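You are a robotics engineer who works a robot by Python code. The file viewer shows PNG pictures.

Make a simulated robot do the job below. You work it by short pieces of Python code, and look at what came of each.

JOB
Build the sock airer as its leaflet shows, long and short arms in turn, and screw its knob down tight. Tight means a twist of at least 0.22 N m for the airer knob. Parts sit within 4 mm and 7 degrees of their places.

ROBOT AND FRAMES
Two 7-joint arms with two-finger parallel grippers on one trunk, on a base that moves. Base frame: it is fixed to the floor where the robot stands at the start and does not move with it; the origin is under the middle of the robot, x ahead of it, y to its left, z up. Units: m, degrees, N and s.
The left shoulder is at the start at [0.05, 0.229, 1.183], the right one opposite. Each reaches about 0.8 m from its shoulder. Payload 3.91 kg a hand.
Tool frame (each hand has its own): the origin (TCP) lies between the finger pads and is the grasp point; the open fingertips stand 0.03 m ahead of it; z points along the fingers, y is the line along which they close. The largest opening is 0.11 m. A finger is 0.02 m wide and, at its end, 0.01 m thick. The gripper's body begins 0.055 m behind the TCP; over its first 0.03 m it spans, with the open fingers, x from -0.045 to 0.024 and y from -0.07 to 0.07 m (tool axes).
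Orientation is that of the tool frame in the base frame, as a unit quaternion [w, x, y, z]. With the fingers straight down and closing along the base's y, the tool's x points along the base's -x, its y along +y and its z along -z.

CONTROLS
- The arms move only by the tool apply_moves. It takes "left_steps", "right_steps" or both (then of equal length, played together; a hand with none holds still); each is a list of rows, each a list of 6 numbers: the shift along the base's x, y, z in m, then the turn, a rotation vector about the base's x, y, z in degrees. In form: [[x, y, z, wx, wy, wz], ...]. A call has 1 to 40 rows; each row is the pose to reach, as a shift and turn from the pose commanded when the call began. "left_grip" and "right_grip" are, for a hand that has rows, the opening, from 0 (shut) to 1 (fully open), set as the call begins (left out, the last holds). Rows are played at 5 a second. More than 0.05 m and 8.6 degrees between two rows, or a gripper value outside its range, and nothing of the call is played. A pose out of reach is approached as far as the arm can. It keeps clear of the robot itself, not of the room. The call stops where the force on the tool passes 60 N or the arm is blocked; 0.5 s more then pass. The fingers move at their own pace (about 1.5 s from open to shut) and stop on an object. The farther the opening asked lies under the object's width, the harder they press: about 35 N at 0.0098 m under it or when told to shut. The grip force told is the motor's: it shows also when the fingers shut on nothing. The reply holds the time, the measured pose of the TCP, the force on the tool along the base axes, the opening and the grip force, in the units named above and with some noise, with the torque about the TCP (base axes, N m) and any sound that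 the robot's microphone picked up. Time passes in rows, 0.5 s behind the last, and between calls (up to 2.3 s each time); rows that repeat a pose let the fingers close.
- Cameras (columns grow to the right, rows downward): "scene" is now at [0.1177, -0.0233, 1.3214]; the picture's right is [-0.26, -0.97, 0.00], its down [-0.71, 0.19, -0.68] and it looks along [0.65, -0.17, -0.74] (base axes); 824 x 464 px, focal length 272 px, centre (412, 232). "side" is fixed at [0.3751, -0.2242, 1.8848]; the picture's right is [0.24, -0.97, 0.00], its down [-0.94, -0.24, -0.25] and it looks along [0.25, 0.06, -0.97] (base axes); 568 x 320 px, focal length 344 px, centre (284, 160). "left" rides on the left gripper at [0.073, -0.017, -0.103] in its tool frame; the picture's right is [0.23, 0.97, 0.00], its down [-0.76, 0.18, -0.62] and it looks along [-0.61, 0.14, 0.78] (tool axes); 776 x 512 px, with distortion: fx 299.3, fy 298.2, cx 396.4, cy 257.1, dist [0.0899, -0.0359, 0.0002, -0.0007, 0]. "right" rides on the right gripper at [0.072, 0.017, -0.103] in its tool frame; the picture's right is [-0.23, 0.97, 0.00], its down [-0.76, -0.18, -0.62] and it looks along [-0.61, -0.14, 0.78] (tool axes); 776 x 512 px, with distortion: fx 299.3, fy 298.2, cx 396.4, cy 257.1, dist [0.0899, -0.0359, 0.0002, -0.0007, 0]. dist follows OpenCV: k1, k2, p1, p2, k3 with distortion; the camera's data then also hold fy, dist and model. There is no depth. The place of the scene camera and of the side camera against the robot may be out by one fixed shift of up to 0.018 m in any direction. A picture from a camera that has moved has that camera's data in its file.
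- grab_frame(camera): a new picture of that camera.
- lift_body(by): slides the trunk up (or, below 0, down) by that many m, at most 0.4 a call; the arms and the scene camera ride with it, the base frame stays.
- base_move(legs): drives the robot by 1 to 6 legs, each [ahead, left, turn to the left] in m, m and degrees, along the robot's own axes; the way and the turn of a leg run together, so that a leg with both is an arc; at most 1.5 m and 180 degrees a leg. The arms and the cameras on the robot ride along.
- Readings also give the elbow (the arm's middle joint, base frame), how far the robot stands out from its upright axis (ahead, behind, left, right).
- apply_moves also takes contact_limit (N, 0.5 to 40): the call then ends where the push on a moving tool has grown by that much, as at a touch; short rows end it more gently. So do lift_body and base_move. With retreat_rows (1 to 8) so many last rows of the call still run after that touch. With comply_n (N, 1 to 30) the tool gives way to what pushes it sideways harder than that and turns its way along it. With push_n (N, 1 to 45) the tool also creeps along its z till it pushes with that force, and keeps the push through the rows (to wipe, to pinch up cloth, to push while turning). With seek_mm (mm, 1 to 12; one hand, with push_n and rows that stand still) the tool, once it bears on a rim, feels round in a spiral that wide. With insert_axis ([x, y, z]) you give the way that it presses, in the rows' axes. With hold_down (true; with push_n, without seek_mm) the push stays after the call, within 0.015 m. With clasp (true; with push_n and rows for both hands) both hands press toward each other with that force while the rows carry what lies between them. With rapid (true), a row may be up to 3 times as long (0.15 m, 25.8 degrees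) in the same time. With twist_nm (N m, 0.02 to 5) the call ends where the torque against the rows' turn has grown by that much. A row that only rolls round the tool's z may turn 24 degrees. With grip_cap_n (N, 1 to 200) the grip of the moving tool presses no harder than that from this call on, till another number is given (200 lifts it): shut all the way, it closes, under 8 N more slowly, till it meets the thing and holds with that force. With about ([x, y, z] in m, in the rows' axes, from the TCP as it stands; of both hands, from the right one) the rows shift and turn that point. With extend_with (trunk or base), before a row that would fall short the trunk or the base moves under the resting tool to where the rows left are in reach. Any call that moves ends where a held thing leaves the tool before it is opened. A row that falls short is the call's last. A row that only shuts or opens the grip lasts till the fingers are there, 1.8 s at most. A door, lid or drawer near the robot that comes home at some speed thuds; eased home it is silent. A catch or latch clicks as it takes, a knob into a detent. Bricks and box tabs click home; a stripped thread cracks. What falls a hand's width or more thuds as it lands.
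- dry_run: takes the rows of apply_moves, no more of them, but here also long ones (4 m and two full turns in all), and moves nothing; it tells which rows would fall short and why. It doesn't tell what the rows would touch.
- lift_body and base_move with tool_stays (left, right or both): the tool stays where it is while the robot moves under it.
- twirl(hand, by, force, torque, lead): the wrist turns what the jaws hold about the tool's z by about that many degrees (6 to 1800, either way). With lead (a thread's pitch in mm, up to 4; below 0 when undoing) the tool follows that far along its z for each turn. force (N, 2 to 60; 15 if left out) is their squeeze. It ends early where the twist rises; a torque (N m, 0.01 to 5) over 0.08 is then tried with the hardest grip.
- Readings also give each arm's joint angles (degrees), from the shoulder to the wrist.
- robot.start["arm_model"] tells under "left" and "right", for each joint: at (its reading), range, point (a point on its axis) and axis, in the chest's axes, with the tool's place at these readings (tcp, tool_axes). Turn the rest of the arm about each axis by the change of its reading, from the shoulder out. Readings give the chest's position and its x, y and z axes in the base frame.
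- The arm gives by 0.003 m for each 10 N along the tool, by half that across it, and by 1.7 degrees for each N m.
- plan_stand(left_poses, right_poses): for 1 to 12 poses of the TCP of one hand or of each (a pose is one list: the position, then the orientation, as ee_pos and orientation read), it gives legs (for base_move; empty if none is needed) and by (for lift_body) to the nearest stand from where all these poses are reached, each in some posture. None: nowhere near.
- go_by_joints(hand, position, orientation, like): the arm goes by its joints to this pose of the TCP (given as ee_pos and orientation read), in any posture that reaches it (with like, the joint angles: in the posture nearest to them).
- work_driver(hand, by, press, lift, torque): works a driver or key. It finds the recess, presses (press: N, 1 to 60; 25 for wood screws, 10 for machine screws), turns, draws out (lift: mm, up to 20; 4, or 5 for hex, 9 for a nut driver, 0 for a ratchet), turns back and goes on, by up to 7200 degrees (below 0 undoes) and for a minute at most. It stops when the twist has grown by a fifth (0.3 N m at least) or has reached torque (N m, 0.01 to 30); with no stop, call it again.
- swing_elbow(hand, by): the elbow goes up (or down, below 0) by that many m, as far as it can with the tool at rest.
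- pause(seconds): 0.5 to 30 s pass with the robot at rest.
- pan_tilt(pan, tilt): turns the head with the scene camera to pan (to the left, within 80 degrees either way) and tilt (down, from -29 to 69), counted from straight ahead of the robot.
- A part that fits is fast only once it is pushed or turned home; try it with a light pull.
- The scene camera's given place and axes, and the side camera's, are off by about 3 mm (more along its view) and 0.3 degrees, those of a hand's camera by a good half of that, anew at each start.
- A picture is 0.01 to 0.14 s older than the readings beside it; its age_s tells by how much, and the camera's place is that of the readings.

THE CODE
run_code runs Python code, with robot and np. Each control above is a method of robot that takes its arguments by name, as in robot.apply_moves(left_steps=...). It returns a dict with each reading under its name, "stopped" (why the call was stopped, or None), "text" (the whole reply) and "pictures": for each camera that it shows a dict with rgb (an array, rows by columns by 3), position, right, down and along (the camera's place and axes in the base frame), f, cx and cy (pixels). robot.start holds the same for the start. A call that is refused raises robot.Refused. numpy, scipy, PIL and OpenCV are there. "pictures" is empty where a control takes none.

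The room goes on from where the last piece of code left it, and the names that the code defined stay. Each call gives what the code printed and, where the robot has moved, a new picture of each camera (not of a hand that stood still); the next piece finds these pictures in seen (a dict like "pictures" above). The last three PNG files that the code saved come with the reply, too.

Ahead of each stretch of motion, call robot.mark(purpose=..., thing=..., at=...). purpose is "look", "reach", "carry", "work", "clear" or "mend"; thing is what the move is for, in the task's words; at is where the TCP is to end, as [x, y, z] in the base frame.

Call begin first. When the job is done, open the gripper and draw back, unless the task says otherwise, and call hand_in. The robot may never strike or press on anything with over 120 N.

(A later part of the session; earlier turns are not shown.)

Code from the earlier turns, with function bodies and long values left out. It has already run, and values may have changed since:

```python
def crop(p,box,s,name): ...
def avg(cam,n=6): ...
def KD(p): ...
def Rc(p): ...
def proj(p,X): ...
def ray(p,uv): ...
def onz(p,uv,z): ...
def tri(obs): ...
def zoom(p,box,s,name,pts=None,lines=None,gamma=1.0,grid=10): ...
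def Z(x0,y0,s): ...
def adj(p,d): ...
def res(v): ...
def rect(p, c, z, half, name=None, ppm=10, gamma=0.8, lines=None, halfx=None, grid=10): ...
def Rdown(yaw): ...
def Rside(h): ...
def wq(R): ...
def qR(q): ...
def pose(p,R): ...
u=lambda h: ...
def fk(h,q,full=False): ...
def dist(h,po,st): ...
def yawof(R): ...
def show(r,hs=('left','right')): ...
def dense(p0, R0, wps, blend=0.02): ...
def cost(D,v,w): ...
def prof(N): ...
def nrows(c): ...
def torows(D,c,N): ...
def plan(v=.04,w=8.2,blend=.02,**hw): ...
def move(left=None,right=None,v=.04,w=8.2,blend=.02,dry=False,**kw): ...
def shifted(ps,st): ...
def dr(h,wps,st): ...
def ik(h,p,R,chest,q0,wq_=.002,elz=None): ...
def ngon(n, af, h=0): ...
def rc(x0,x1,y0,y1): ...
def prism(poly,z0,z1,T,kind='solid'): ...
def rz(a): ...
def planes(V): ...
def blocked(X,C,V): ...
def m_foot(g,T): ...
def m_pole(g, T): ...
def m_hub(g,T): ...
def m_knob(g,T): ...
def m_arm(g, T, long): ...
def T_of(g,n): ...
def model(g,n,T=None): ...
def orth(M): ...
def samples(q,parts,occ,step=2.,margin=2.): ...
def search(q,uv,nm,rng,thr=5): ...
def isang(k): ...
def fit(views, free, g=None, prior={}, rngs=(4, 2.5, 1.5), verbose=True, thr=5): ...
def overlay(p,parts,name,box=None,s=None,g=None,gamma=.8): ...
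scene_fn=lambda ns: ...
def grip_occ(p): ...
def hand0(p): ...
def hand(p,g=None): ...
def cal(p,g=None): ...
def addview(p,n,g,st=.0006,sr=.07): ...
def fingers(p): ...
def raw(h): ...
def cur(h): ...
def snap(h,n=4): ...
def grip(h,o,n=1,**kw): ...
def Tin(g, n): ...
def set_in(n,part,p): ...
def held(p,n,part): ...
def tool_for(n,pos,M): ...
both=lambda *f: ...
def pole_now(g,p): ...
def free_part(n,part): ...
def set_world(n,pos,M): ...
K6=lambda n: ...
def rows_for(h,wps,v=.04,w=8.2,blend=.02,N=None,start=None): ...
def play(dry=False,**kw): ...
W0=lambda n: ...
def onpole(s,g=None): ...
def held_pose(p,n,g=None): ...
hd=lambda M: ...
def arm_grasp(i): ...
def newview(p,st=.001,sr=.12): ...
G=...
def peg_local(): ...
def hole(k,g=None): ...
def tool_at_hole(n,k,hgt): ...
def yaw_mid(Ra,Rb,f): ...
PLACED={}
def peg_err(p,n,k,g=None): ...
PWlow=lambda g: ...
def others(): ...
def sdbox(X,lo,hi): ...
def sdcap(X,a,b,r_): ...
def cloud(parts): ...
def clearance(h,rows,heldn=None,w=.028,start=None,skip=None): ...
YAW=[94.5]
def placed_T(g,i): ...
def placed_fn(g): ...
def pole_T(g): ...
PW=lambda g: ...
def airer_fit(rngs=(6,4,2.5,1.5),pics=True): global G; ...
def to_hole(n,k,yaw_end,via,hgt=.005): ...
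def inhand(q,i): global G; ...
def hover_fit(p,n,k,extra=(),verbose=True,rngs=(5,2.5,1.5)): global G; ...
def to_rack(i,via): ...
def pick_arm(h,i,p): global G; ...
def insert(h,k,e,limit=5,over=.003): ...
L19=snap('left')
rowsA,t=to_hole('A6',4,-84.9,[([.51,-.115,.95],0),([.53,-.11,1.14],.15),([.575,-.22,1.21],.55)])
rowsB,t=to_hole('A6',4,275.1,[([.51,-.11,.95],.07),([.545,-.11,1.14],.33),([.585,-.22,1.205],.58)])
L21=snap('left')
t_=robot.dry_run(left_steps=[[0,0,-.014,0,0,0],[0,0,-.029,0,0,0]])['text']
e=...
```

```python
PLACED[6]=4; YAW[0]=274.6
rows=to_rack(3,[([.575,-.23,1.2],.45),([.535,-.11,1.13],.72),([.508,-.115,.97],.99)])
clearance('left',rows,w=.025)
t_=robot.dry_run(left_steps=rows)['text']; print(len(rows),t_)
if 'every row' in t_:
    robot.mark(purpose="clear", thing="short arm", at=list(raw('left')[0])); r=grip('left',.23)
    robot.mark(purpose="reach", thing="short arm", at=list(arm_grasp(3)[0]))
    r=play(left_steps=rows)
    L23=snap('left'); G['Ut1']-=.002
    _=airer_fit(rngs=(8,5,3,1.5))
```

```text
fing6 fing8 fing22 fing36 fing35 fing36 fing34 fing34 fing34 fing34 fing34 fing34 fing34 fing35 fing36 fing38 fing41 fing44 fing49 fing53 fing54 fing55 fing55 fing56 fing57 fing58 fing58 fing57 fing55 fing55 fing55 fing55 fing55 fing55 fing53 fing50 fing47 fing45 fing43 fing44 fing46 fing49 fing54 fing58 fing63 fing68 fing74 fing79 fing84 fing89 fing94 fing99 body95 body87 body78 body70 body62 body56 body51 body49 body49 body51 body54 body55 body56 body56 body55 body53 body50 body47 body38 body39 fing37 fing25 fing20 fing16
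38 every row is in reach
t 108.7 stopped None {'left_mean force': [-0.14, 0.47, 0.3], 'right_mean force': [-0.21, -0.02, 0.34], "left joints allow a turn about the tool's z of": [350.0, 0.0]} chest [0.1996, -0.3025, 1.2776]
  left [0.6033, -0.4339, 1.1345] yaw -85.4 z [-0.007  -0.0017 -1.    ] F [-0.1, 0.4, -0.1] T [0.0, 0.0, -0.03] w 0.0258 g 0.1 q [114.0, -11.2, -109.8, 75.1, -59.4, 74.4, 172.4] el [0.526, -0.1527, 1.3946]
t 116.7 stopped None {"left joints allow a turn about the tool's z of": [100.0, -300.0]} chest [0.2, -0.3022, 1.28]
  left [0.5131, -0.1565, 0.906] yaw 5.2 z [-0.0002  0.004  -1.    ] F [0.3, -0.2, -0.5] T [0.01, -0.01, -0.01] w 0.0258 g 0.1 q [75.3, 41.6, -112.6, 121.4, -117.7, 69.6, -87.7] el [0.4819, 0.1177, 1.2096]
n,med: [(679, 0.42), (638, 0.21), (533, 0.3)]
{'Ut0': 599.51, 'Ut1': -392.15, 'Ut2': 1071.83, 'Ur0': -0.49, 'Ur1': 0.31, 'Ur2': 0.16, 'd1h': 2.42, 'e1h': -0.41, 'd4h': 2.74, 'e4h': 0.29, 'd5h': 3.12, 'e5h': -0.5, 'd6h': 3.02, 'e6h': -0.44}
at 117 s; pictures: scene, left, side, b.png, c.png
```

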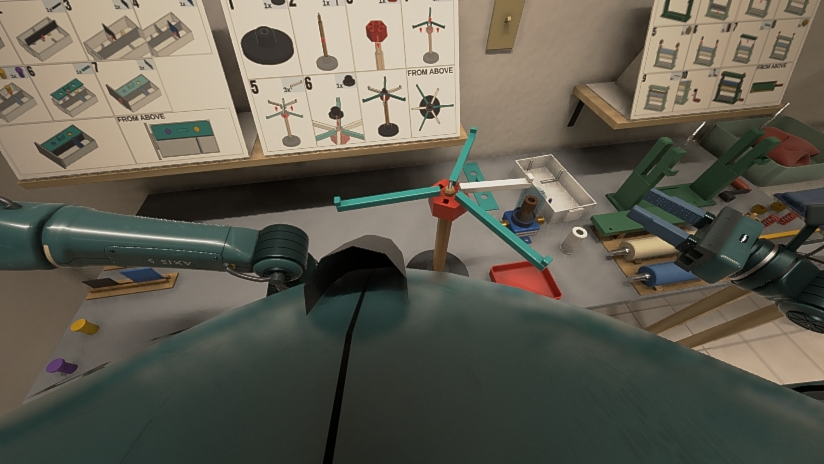

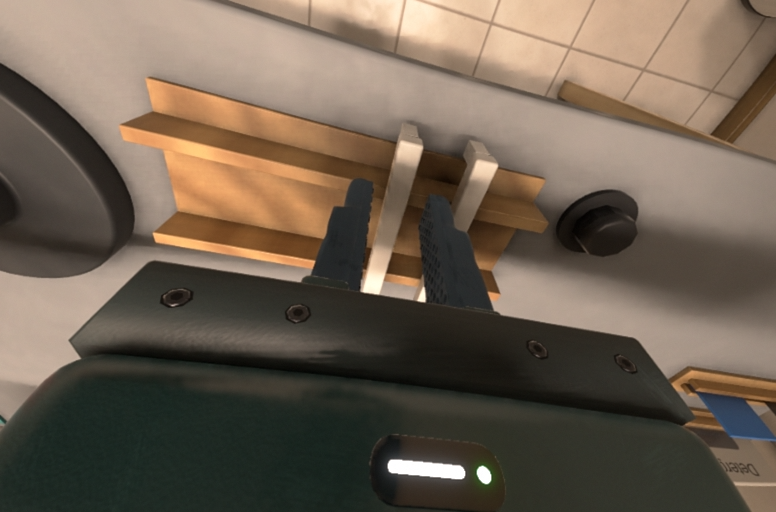

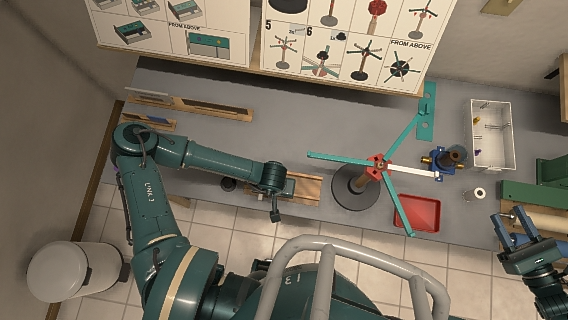

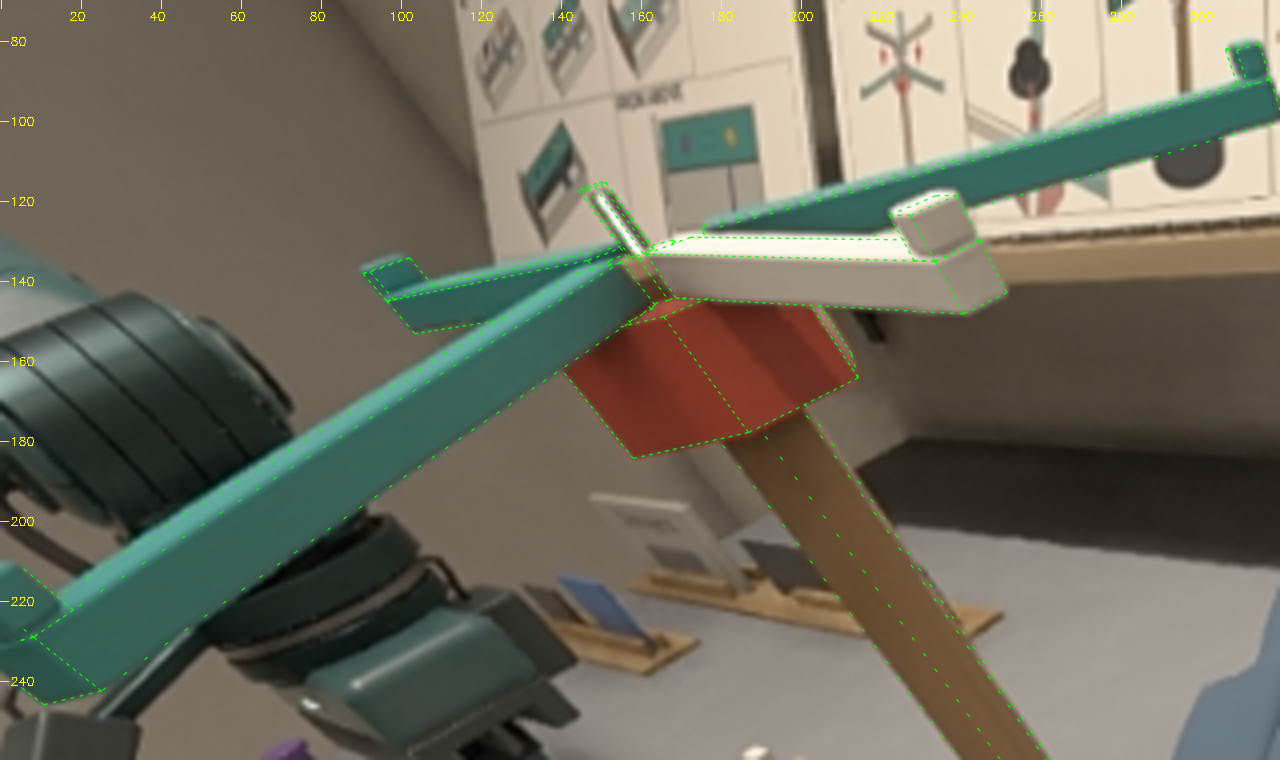

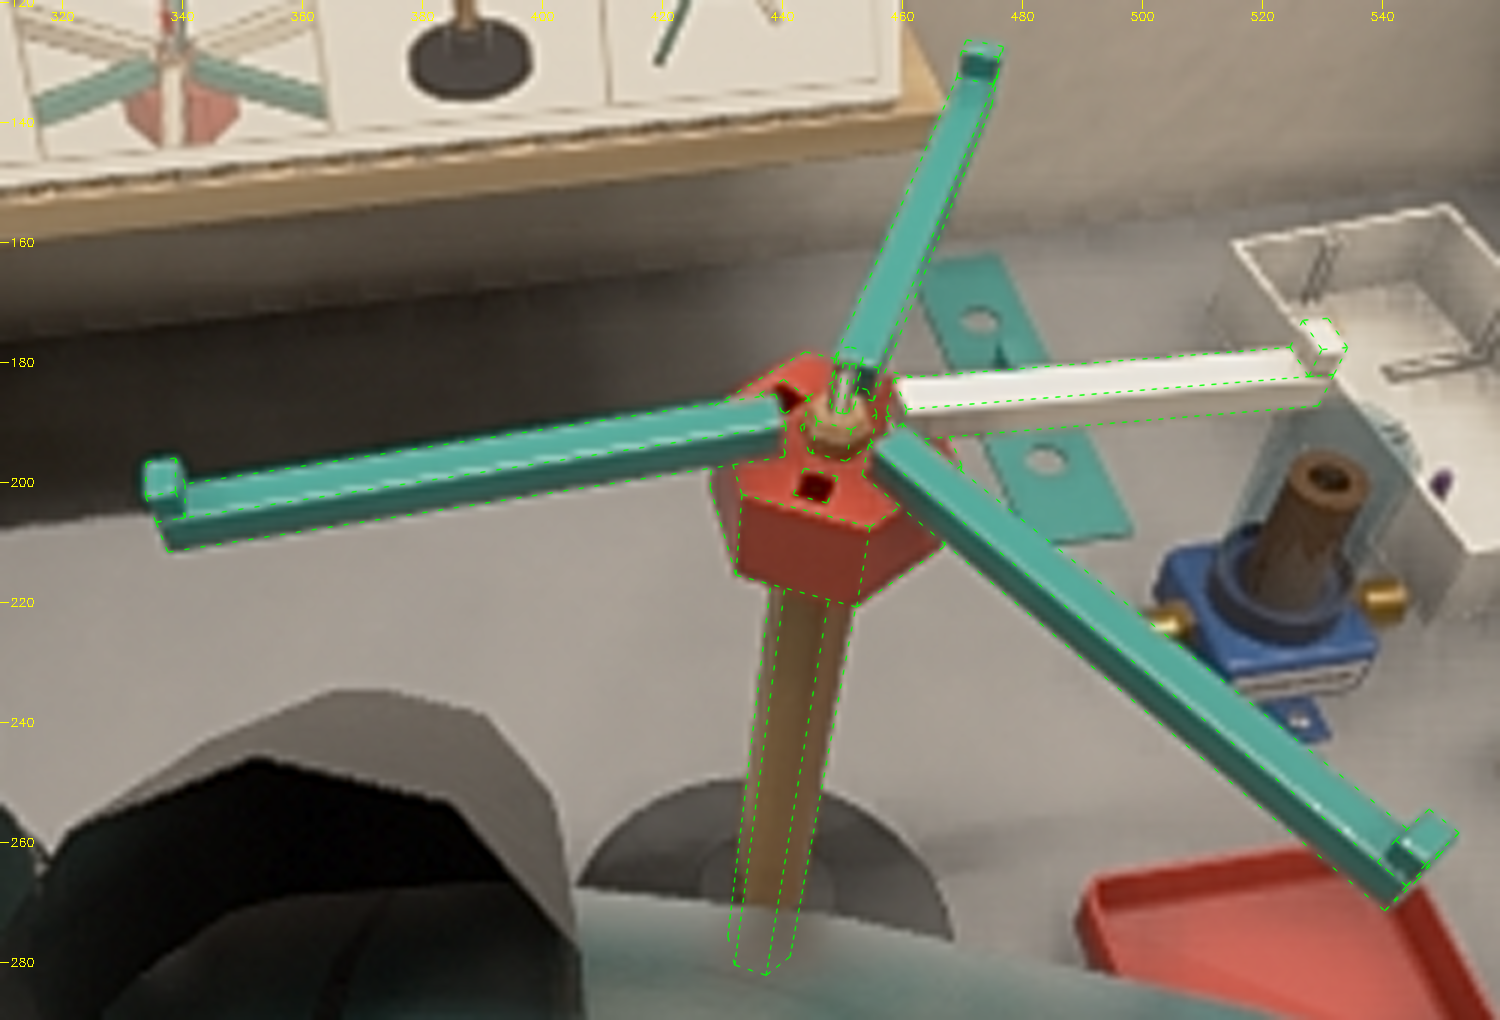

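```python
L24=pick_arm('left',3,L23)
rows,t=to_hole('A3',0,34.7,[([.512,-.11,.98],.1),([.535,-.115,1.14],.45),([.57,-.22,1.205],.75)])
clearance('left',rows,'A3',w=.011)
robot.mark(purpose="carry", thing="short arm", at=list(t)); r=play(left_steps=rows)
L25=snap('left'); e=hover_fit(L25,'A3',0,others())
```

```text
n,med: [(459, 0.39)]
{'V19_t0': 0.81, 'V19_r0': -0.02, 'V19_t1': 0.13, 'V19_r1': 0.08, 'V19_t2': 1.19, 'V19_r2': 0.02}
t 118.1 stopped None {"left joints allow a turn about the tool's z of": [100.0, -310.0]} chest [0.2, -0.3022, 1.28]
  left [0.5128, -0.1565, 0.8845] yaw 4.0 z [-0.0018 -0.0061 -1.    ] F [-0.2, -0.4, 0.1] T [0.01, -0.02, -0.05] w 0.0258 g 0.1 q [72.8, 41.2, -113.8, 118.7, -120.3, 66.8, -89.3] el [0.4806, 0.1155, 1.1989]
t 118.9 stopped None {'left_mean force': [-0.01, -0.26, -0.06], 'right_mean force': [-0.68, -0.13, -0.4], "left joints allow a turn about the tool's z of": [100.0, -310.0]} chest [0.2, -0.3022, 1.2799]
  left [0.5124, -0.1564, 0.8844] yaw 4.1 z [ 0.0082 -0.0057 -0.9999] F [1.1, -0.3, 0.0] T [-0.01, 0.03, 0.0] w 0.0106 g 34.8 q [72.7, 41.3, -113.9, 119.1, -121.2, 66.8, -88.8] el [0.4781, 0.1168, 1.1962]
n,med: [(305, 0.43)]
{'V20_t0': 0.5, 'V20_r0': 0.02, 'V20_t1': 0.89, 'V20_r1': 0.15, 'V20_t2': 0.18, 'V20_r2': 0.02}
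n,med: [(78, 0.24)]
{'A3t0': 26.16, 'A3t1': -0.11, 'A3t2': 21.3, 'A3r0': 0.2, 'A3r1': -0.1, 'A3r2': 0.38}
fing16 fing17 fing25 held29 held33 body34 body40 body49 body49 body49 body49 body50 body57 body69 body80 fing90 fing75 fing61 fing52 held47 held41 held43 held44 held46 held44 held43 held41 held40 held31 held20 held13 held8 held7 held6
t 122.8 stopped None {"left joints allow a turn about the tool's z of": [100.0, -270.0]} chest [0.1994, -0.3028, 1.278]
  left [0.6324, -0.3684, 1.1578] yaw 34.8 z [-0.0014 -0.0088 -1.    ] F [-0.3, -0.2, -0.6] T [0.0, 0.02, -0.03] w 0.0106 g 35.0 q [104.2, 2.7, -95.0, 81.2, -75.0, 87.7, -67.6] el [0.5488, -0.0764, 1.3508]
n,med: [(888, 0.44), (816, 0.41), (721, 0.28)]
{'V21_t0': 0.09, 'V21_r0': -0.03, 'V21_t1': 0.83, 'V21_r1': 0.06, 'V21_t2': -0.05, 'V21_r2': -0.02, 'A3t0': 26.28, 'A3t1': -0.25, 'A3t2': 20.74, 'A3r0': 0.26, 'A3r1': -0.38, 'A3r2': 0.36, 'Ut0': 599.67, 'Ut1': -392.13, 'Ur2': 0.14}
peg-hole (radial,side,up) mm [-0.9239  0.3988  5.1157] rot [ 0.1591 -0.1311  0.0386]
at 123 s; pictures: scene, left, side, a.png, b.png
```

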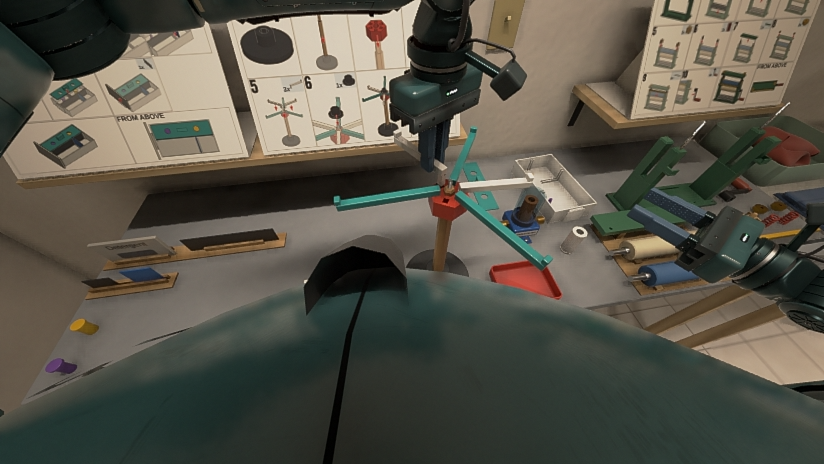

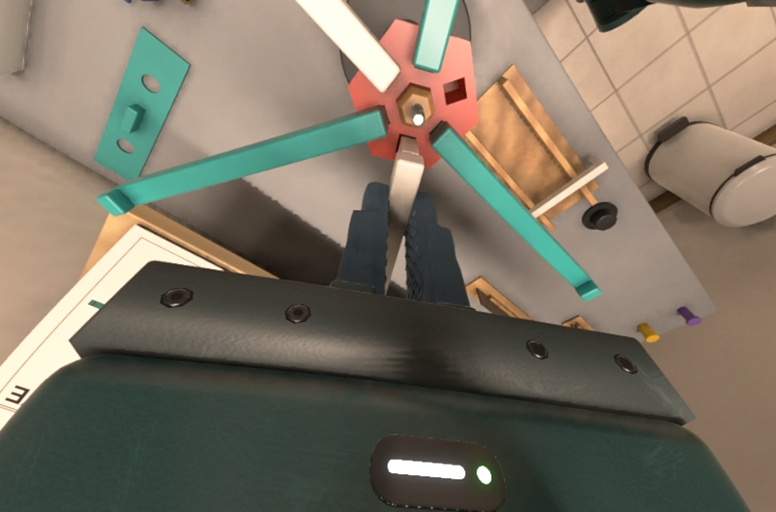

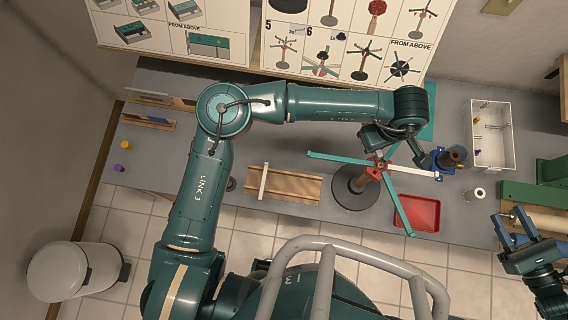

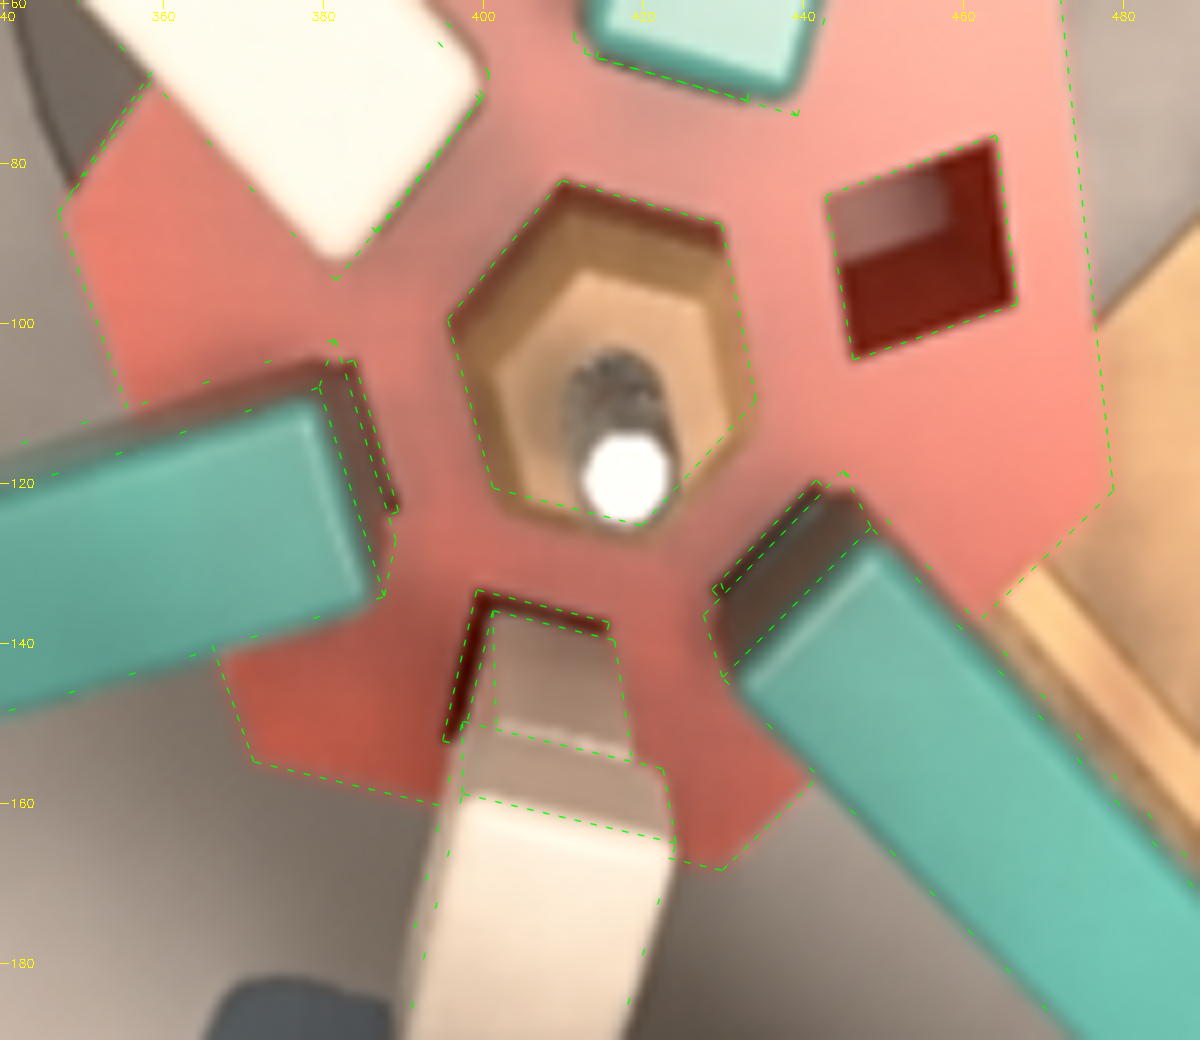

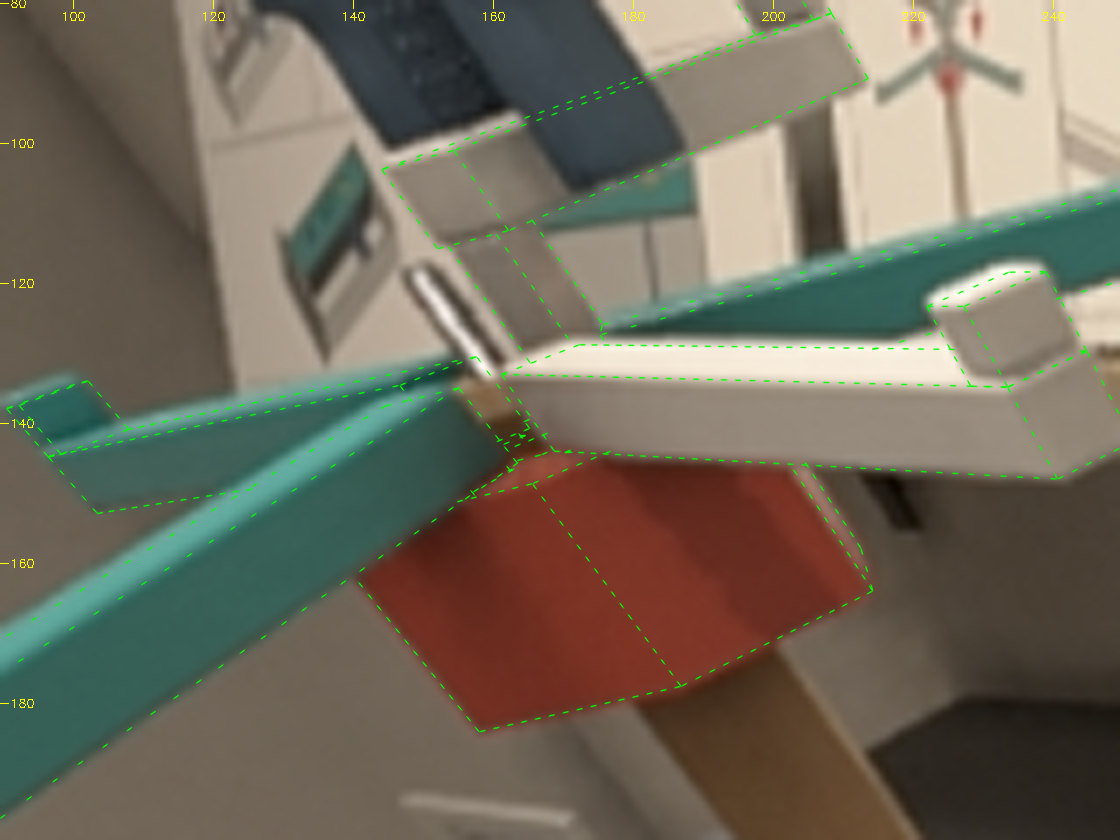

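```python
dep=insert('left',0,e)
L26=snap('left'); e=hover_fit(L26,'A3',0,others())
if e[2]<-.0188:
    PLACED[3]=0
    rows=to_rack(2,[([.56,-.23,1.195],.5),([.515,-.11,1.11],.9)])
    clearance('left',rows,w=.025)
    robot.mark(purpose="clear", thing="short arm", at=list(raw('left')[0])); r=grip('left',.23)
    robot.mark(purpose="reach", thing="short arm", at=list(arm_grasp(2)[0]))
    r=play(left_steps=rows)
    L27=snap('left')
    _=airer_fit(rngs=(8,5,3,1.5))
```

```text
t 125.1 stopped stopped in row 8 (left hand): the force on the tool changed by as much as was asked; the commanded pose now lies on the row's line, as far along as the tool got {"left joints allow a turn about the tool's z of": [100.0, -270.0], 'stopped in row 8 (left hand)': "the force on the tool changed by as much as was asked; the commanded pose now lies on the row's line, as far along as the tool got"} chest [0.1993, -0.3025, 1.2779]
  left [0.6349, -0.3706, 1.1331] yaw 34.8 z [-0.0014 -0.0088 -1.    ] F [0.6, 0.1, 0.9] T [0.01, 0.05, 0.0] w 0.0106 g 35.0 q [101.9, 2.7, -96.6, 81.7, -77.0, 85.6, -67.4] el [0.5557, -0.0803, 1.3369]
peg depth mm 19.58427994589552
n,med: [(929, 0.51), (749, 0.43), (711, 0.29)]
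{'V22_t0': -0.79, 'V22_r0': -0.08, 'V22_t1': 1.26, 'V22_r1': 0.13, 'V22_t2': 0.08, 'V22_r2': 0.0, 'A3t0': 26.2, 'A3t1': -0.2, 'A3t2': 20.71, 'A3r0': 0.25, 'A3r1': -0.23, 'A3r2': 0.36, 'Ut0': 600.05, 'Ut1': -392.48, 'Ur2': 0.06}
peg-hole (radial,side,up) mm [  0.2223   0.0701 -19.3673] rot [0.1675 0.0826 0.1325]
fing7 fing8 fing21 fing36 fing40 fing47 fing50 fing52 fing53 fing50 fing49 fing49 fing40 fing34 fing36 fing47 fing62 body74 body67 body64 body55 body51 body51 body52 body52 body53 body54 fing51 fing38 fing25 fing21 fing16
t 125.7 stopped None {'left_mean force': [0.03, -0.1, 0.66], 'right_mean force': [-0.35, -0.08, 0.23], "left joints allow a turn about the tool's z of": [100.0, -270.0]} chest [0.1995, -0.3026, 1.278]
  left [0.6349, -0.3707, 1.1329] yaw 34.8 z [-0.0014 -0.0088 -1.    ] F [-0.5, -0.6, -0.4] T [0.0, 0.01, 0.01] w 0.0258 g 0.0 q [101.9, 2.7, -96.6, 81.8, -77.0, 85.5, -67.3] el [0.5557, -0.0803, 1.3369]
t 129.3 stopped None {"left joints allow a turn about the tool's z of": [90.0, -280.0]} chest [0.1986, -0.3027, 1.277]
  left [0.5114, -0.1185, 0.9092] yaw 4.5 z [-0.0001  0.002  -1.    ] F [-0.3, 0.2, -0.2] T [-0.02, -0.01, -0.02] w 0.0258 g 0.0 q [76.0, 50.0, -113.2, 124.4, -118.3, 68.5, -93.6] el [0.4546, 0.151, 1.2182]
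n,med: [(750, 0.46), (713, 0.24), (600, 0.18)]
{'Ut0': 600.08, 'Ut1': -391.7, 'Ut2': 1072.23, 'Ur0': 0.14, 'Ur1': 0.72, 'Ur2': 0.1, 'd1h': 3.19, 'e1h': -0.41, 'd4h': 2.27, 'e4h': 0.26, 'd5h': 3.07, 'e5h': 0.02, 'd6h': 2.34, 'e6h': -0.54, 'd3h': 2.66, 'e3h': -0.68}
at 129 s; pictures: scene, left, side, a.png, b.png, c.png
```

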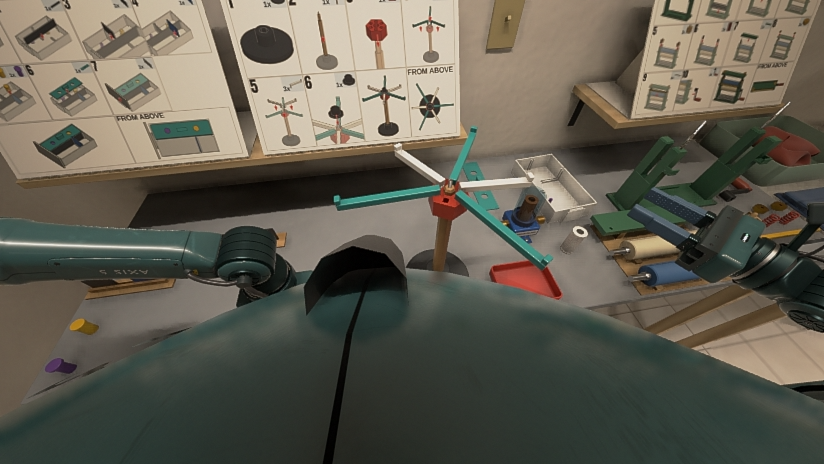

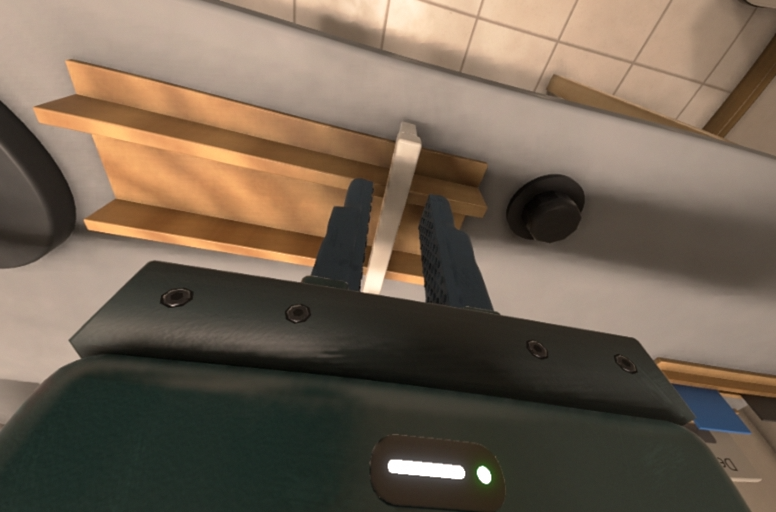

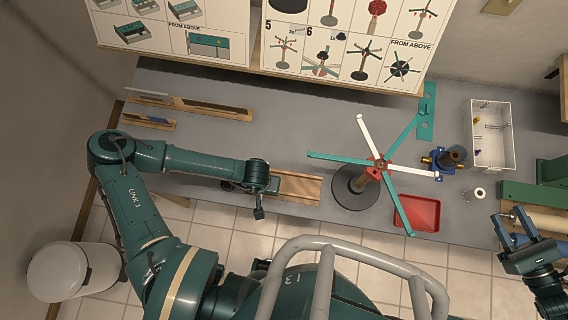

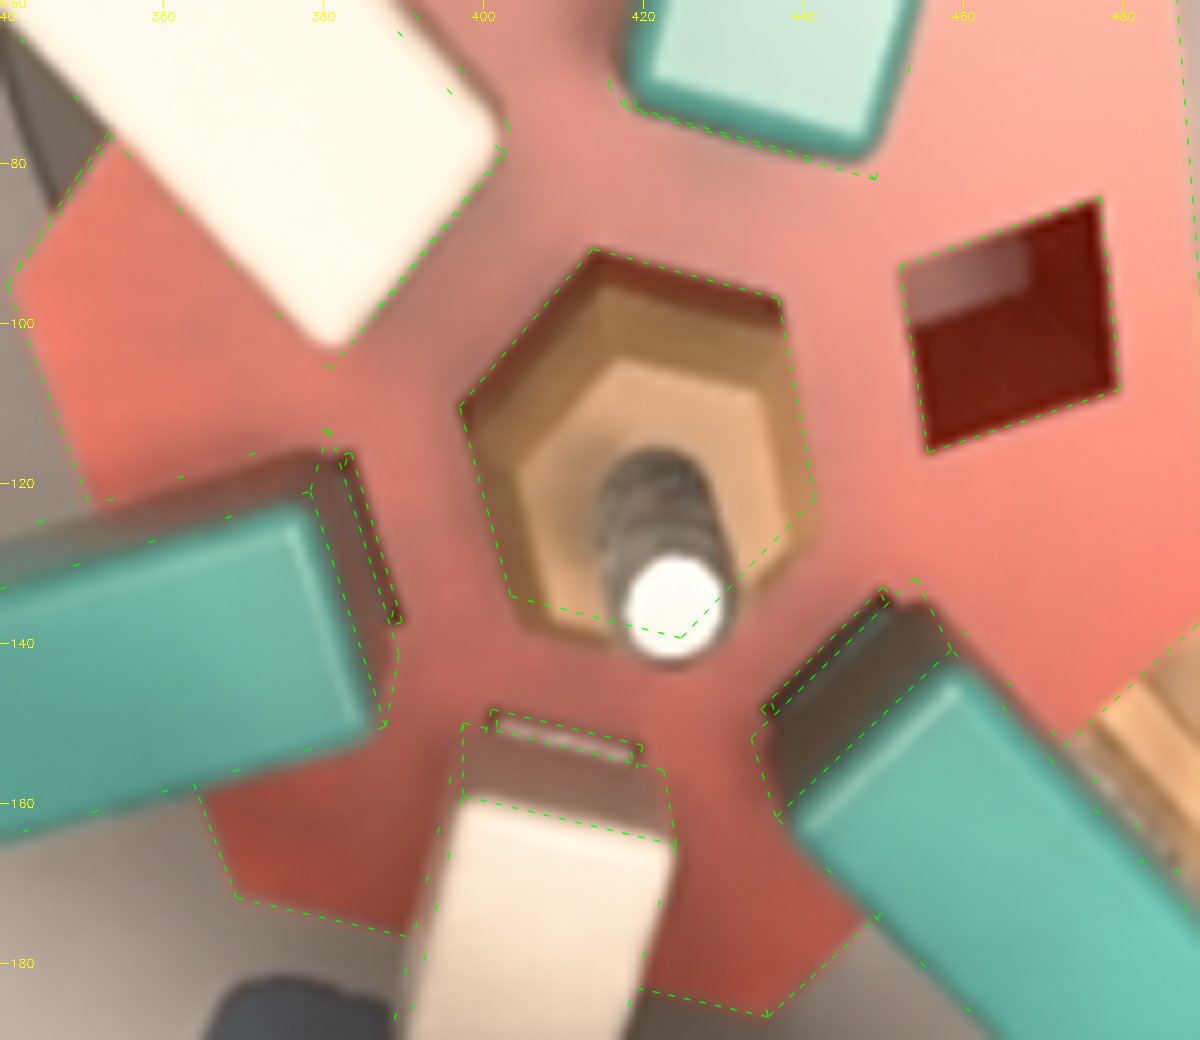

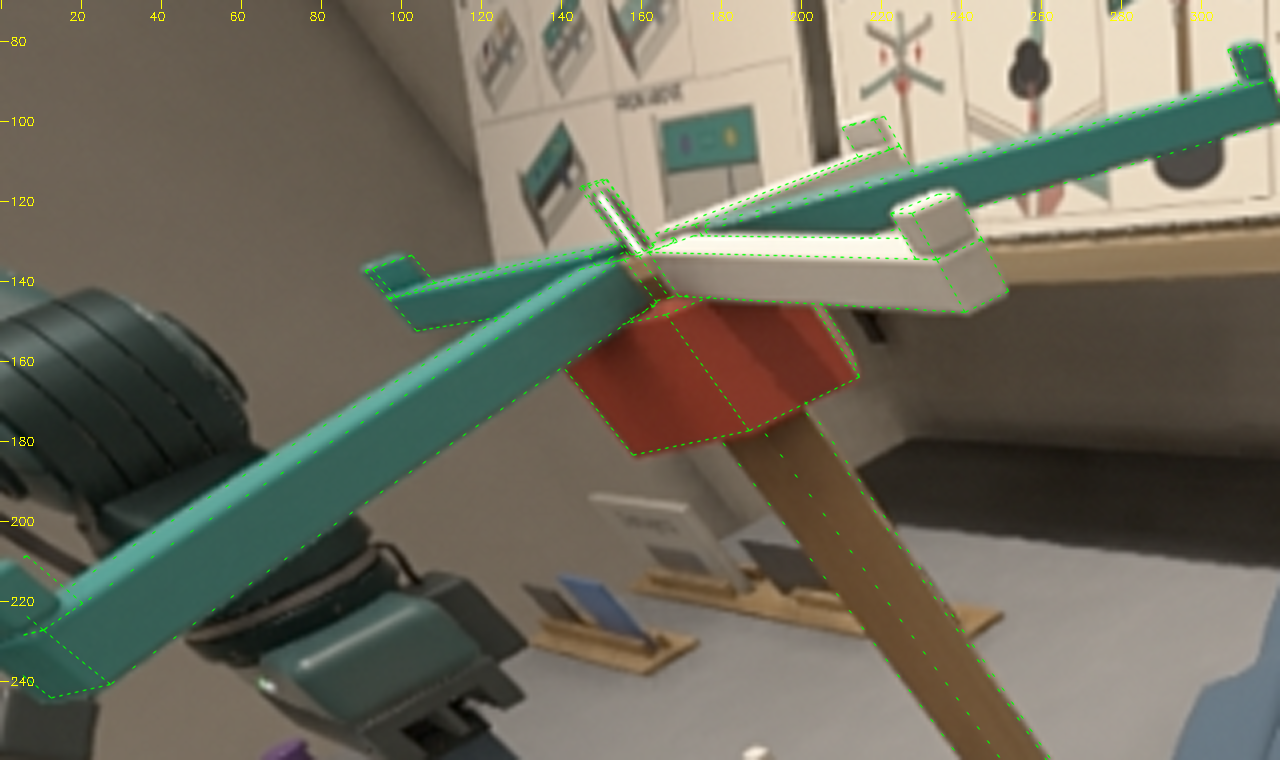

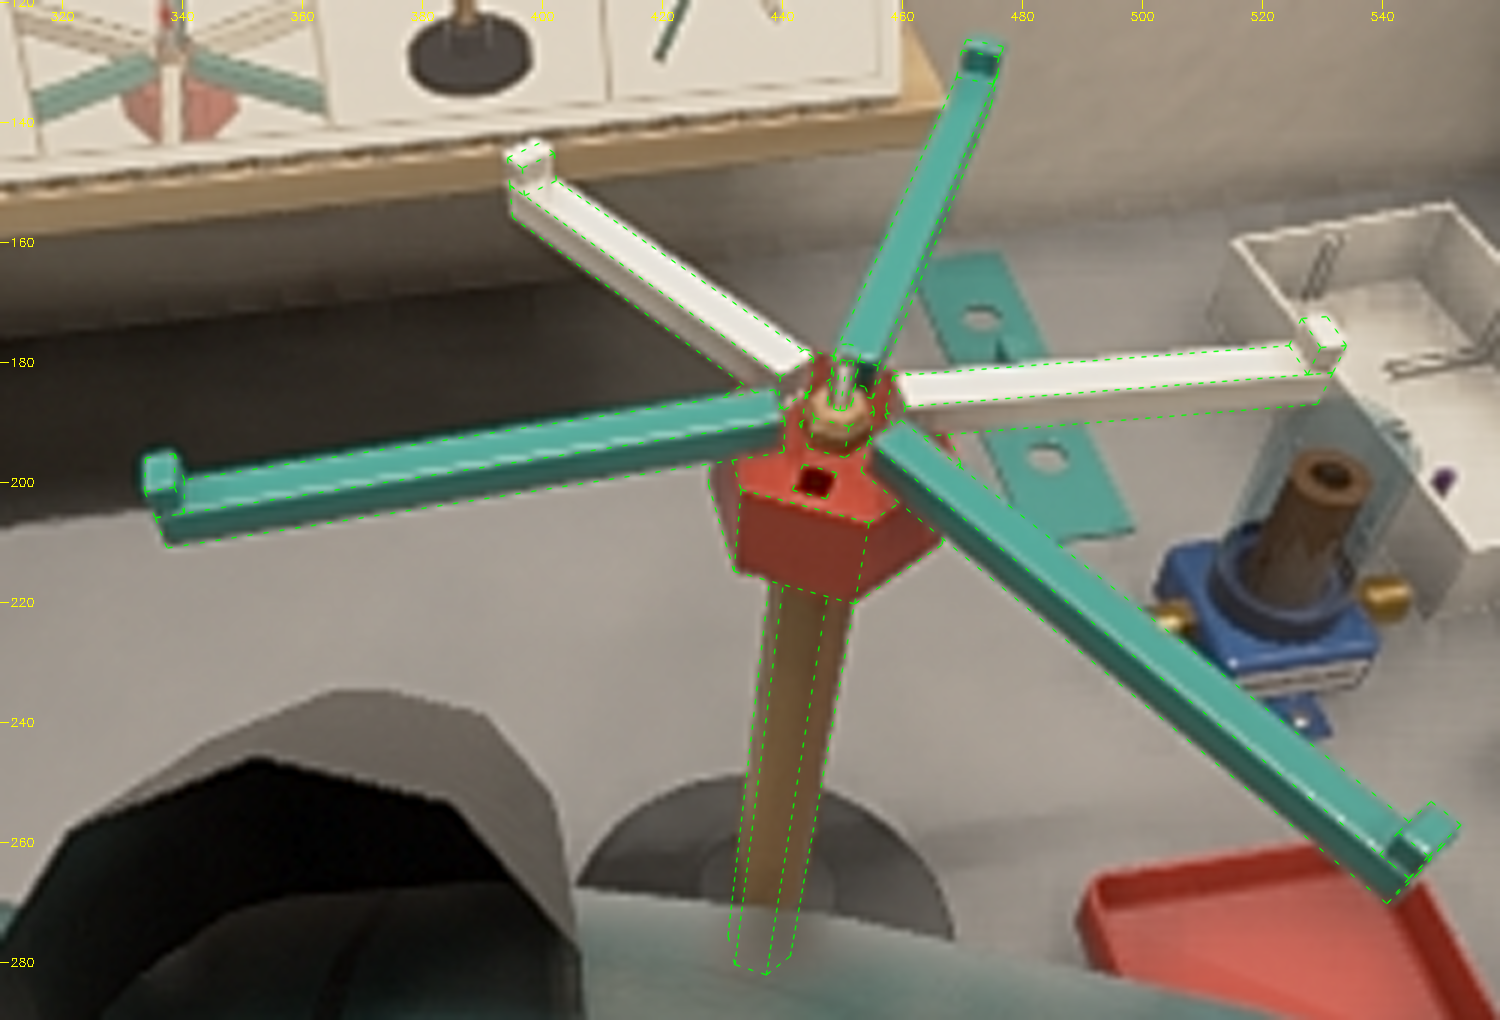

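```python
L28=pick_arm('left',2,L27)
rows,t=to_hole('A2',2,154.7,[([.535,-.11,1.14],.45),([.565,-.21,1.205],.72)])
clearance('left',rows,'A2',w=.011)
robot.mark(purpose="carry", thing="short arm", at=list(t)); r=play(left_steps=rows)
L29=snap('left'); e=hover_fit(L29,'A2',2,others())
```

```text
n,med: [(329, 0.45)]
{'V23_t0': -0.08, 'V23_r0': -0.08, 'V23_t1': 0.59, 'V23_r1': 0.13, 'V23_t2': 0.99, 'V23_r2': 0.06}
t 131.0 stopped None {"left joints allow a turn about the tool's z of": [90.0, -320.0]} chest [0.1986, -0.3027, 1.277]
  left [0.5102, -0.118, 0.8809] yaw 4.4 z [ 0.0059  0.0022 -1.    ] F [-0.5, -0.3, 0.7] T [-0.05, 0.05, 0.0] w 0.0258 g 0.1 q [72.5, 48.6, -114.4, 121.2, -122.1, 65.9, -93.4] el [0.4566, 0.1472, 1.2022]
t 131.8 stopped None {'left_mean force': [0.17, -0.11, 0.28], 'right_mean force': [0.1, 0.13, -0.02], "left joints allow a turn about the tool's z of": [90.0, -320.0]} chest [0.1986, -0.3027, 1.277]
  left [0.5103, -0.118, 0.8809] yaw 4.4 z [ 0.0059  0.0022 -1.    ] F [0.0, -0.3, 0.1] T [-0.02, 0.03, 0.0] w 0.0105 g 34.3 q [72.5, 48.6, -114.4, 121.2, -122.1, 65.9, -93.5] el [0.4566, 0.1472, 1.2022]
n,med: [(155, 0.32)]
{'V24_t0': -0.65, 'V24_r0': 0.12, 'V24_t1': 0.05, 'V24_r1': 0.04, 'V24_t2': 1.06, 'V24_r2': 0.02}
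n,med: [(78, 0.2)]
{'A2t0': 25.6, 'A2t1': -0.26, 'A2t2': 20.04, 'A2r0': 0.2, 'A2r1': -0.1, 'A2r2': -0.28}
wrist85 wrist84 body73 body62 body53 body49 body50 body52 body53 body53 body53 body52 body50 body48 body48 body52 body58 body68 body79 body90 held96 held91 held81 held71 held61 held50 held41 held35 held31 held32 held35 held39 held42 held46 held45 held44 held43 held42 held41 held40 held29 held20 held12 held8 held7 held6
t 136.8 stopped None {"left joints allow a turn about the tool's z of": [230.0, -140.0]} chest [0.1985, -0.3029, 1.2771]
  left [0.5656, -0.376, 1.1564] yaw 154.3 z [-0.0189 -0.0019 -0.9998] F [-0.2, 0.5, -0.5] T [-0.02, 0.03, 0.01] w 0.0105 g 35.2 q [108.1, 3.2, -96.2, 94.2, -71.2, 83.6, 63.1] el [0.5463, -0.0761, 1.3739]
n,med: [(1038, 0.5), (873, 0.45), (733, 0.29)]
{'V25_t0': 0.98, 'V25_r0': -0.14, 'V25_t1': 0.73, 'V25_r1': 0.15, 'V25_t2': -0.33, 'V25_r2': -0.08, 'A2t0': 25.71, 'A2t1': -0.2, 'A2t2': 19.82, 'A2r0': 0.25, 'A2r1': -0.54, 'A2r2': -0.1, 'Ut0': 599.96, 'Ut1': -391.7, 'Ur2': 0.1}
peg-hole (radial,side,up) mm [-0.8828 -0.3114  3.3255] rot [ 0.1082 -0.4831 -0.28  ]
at 137 s; pictures: scene, left, side, a.png, b.png
```

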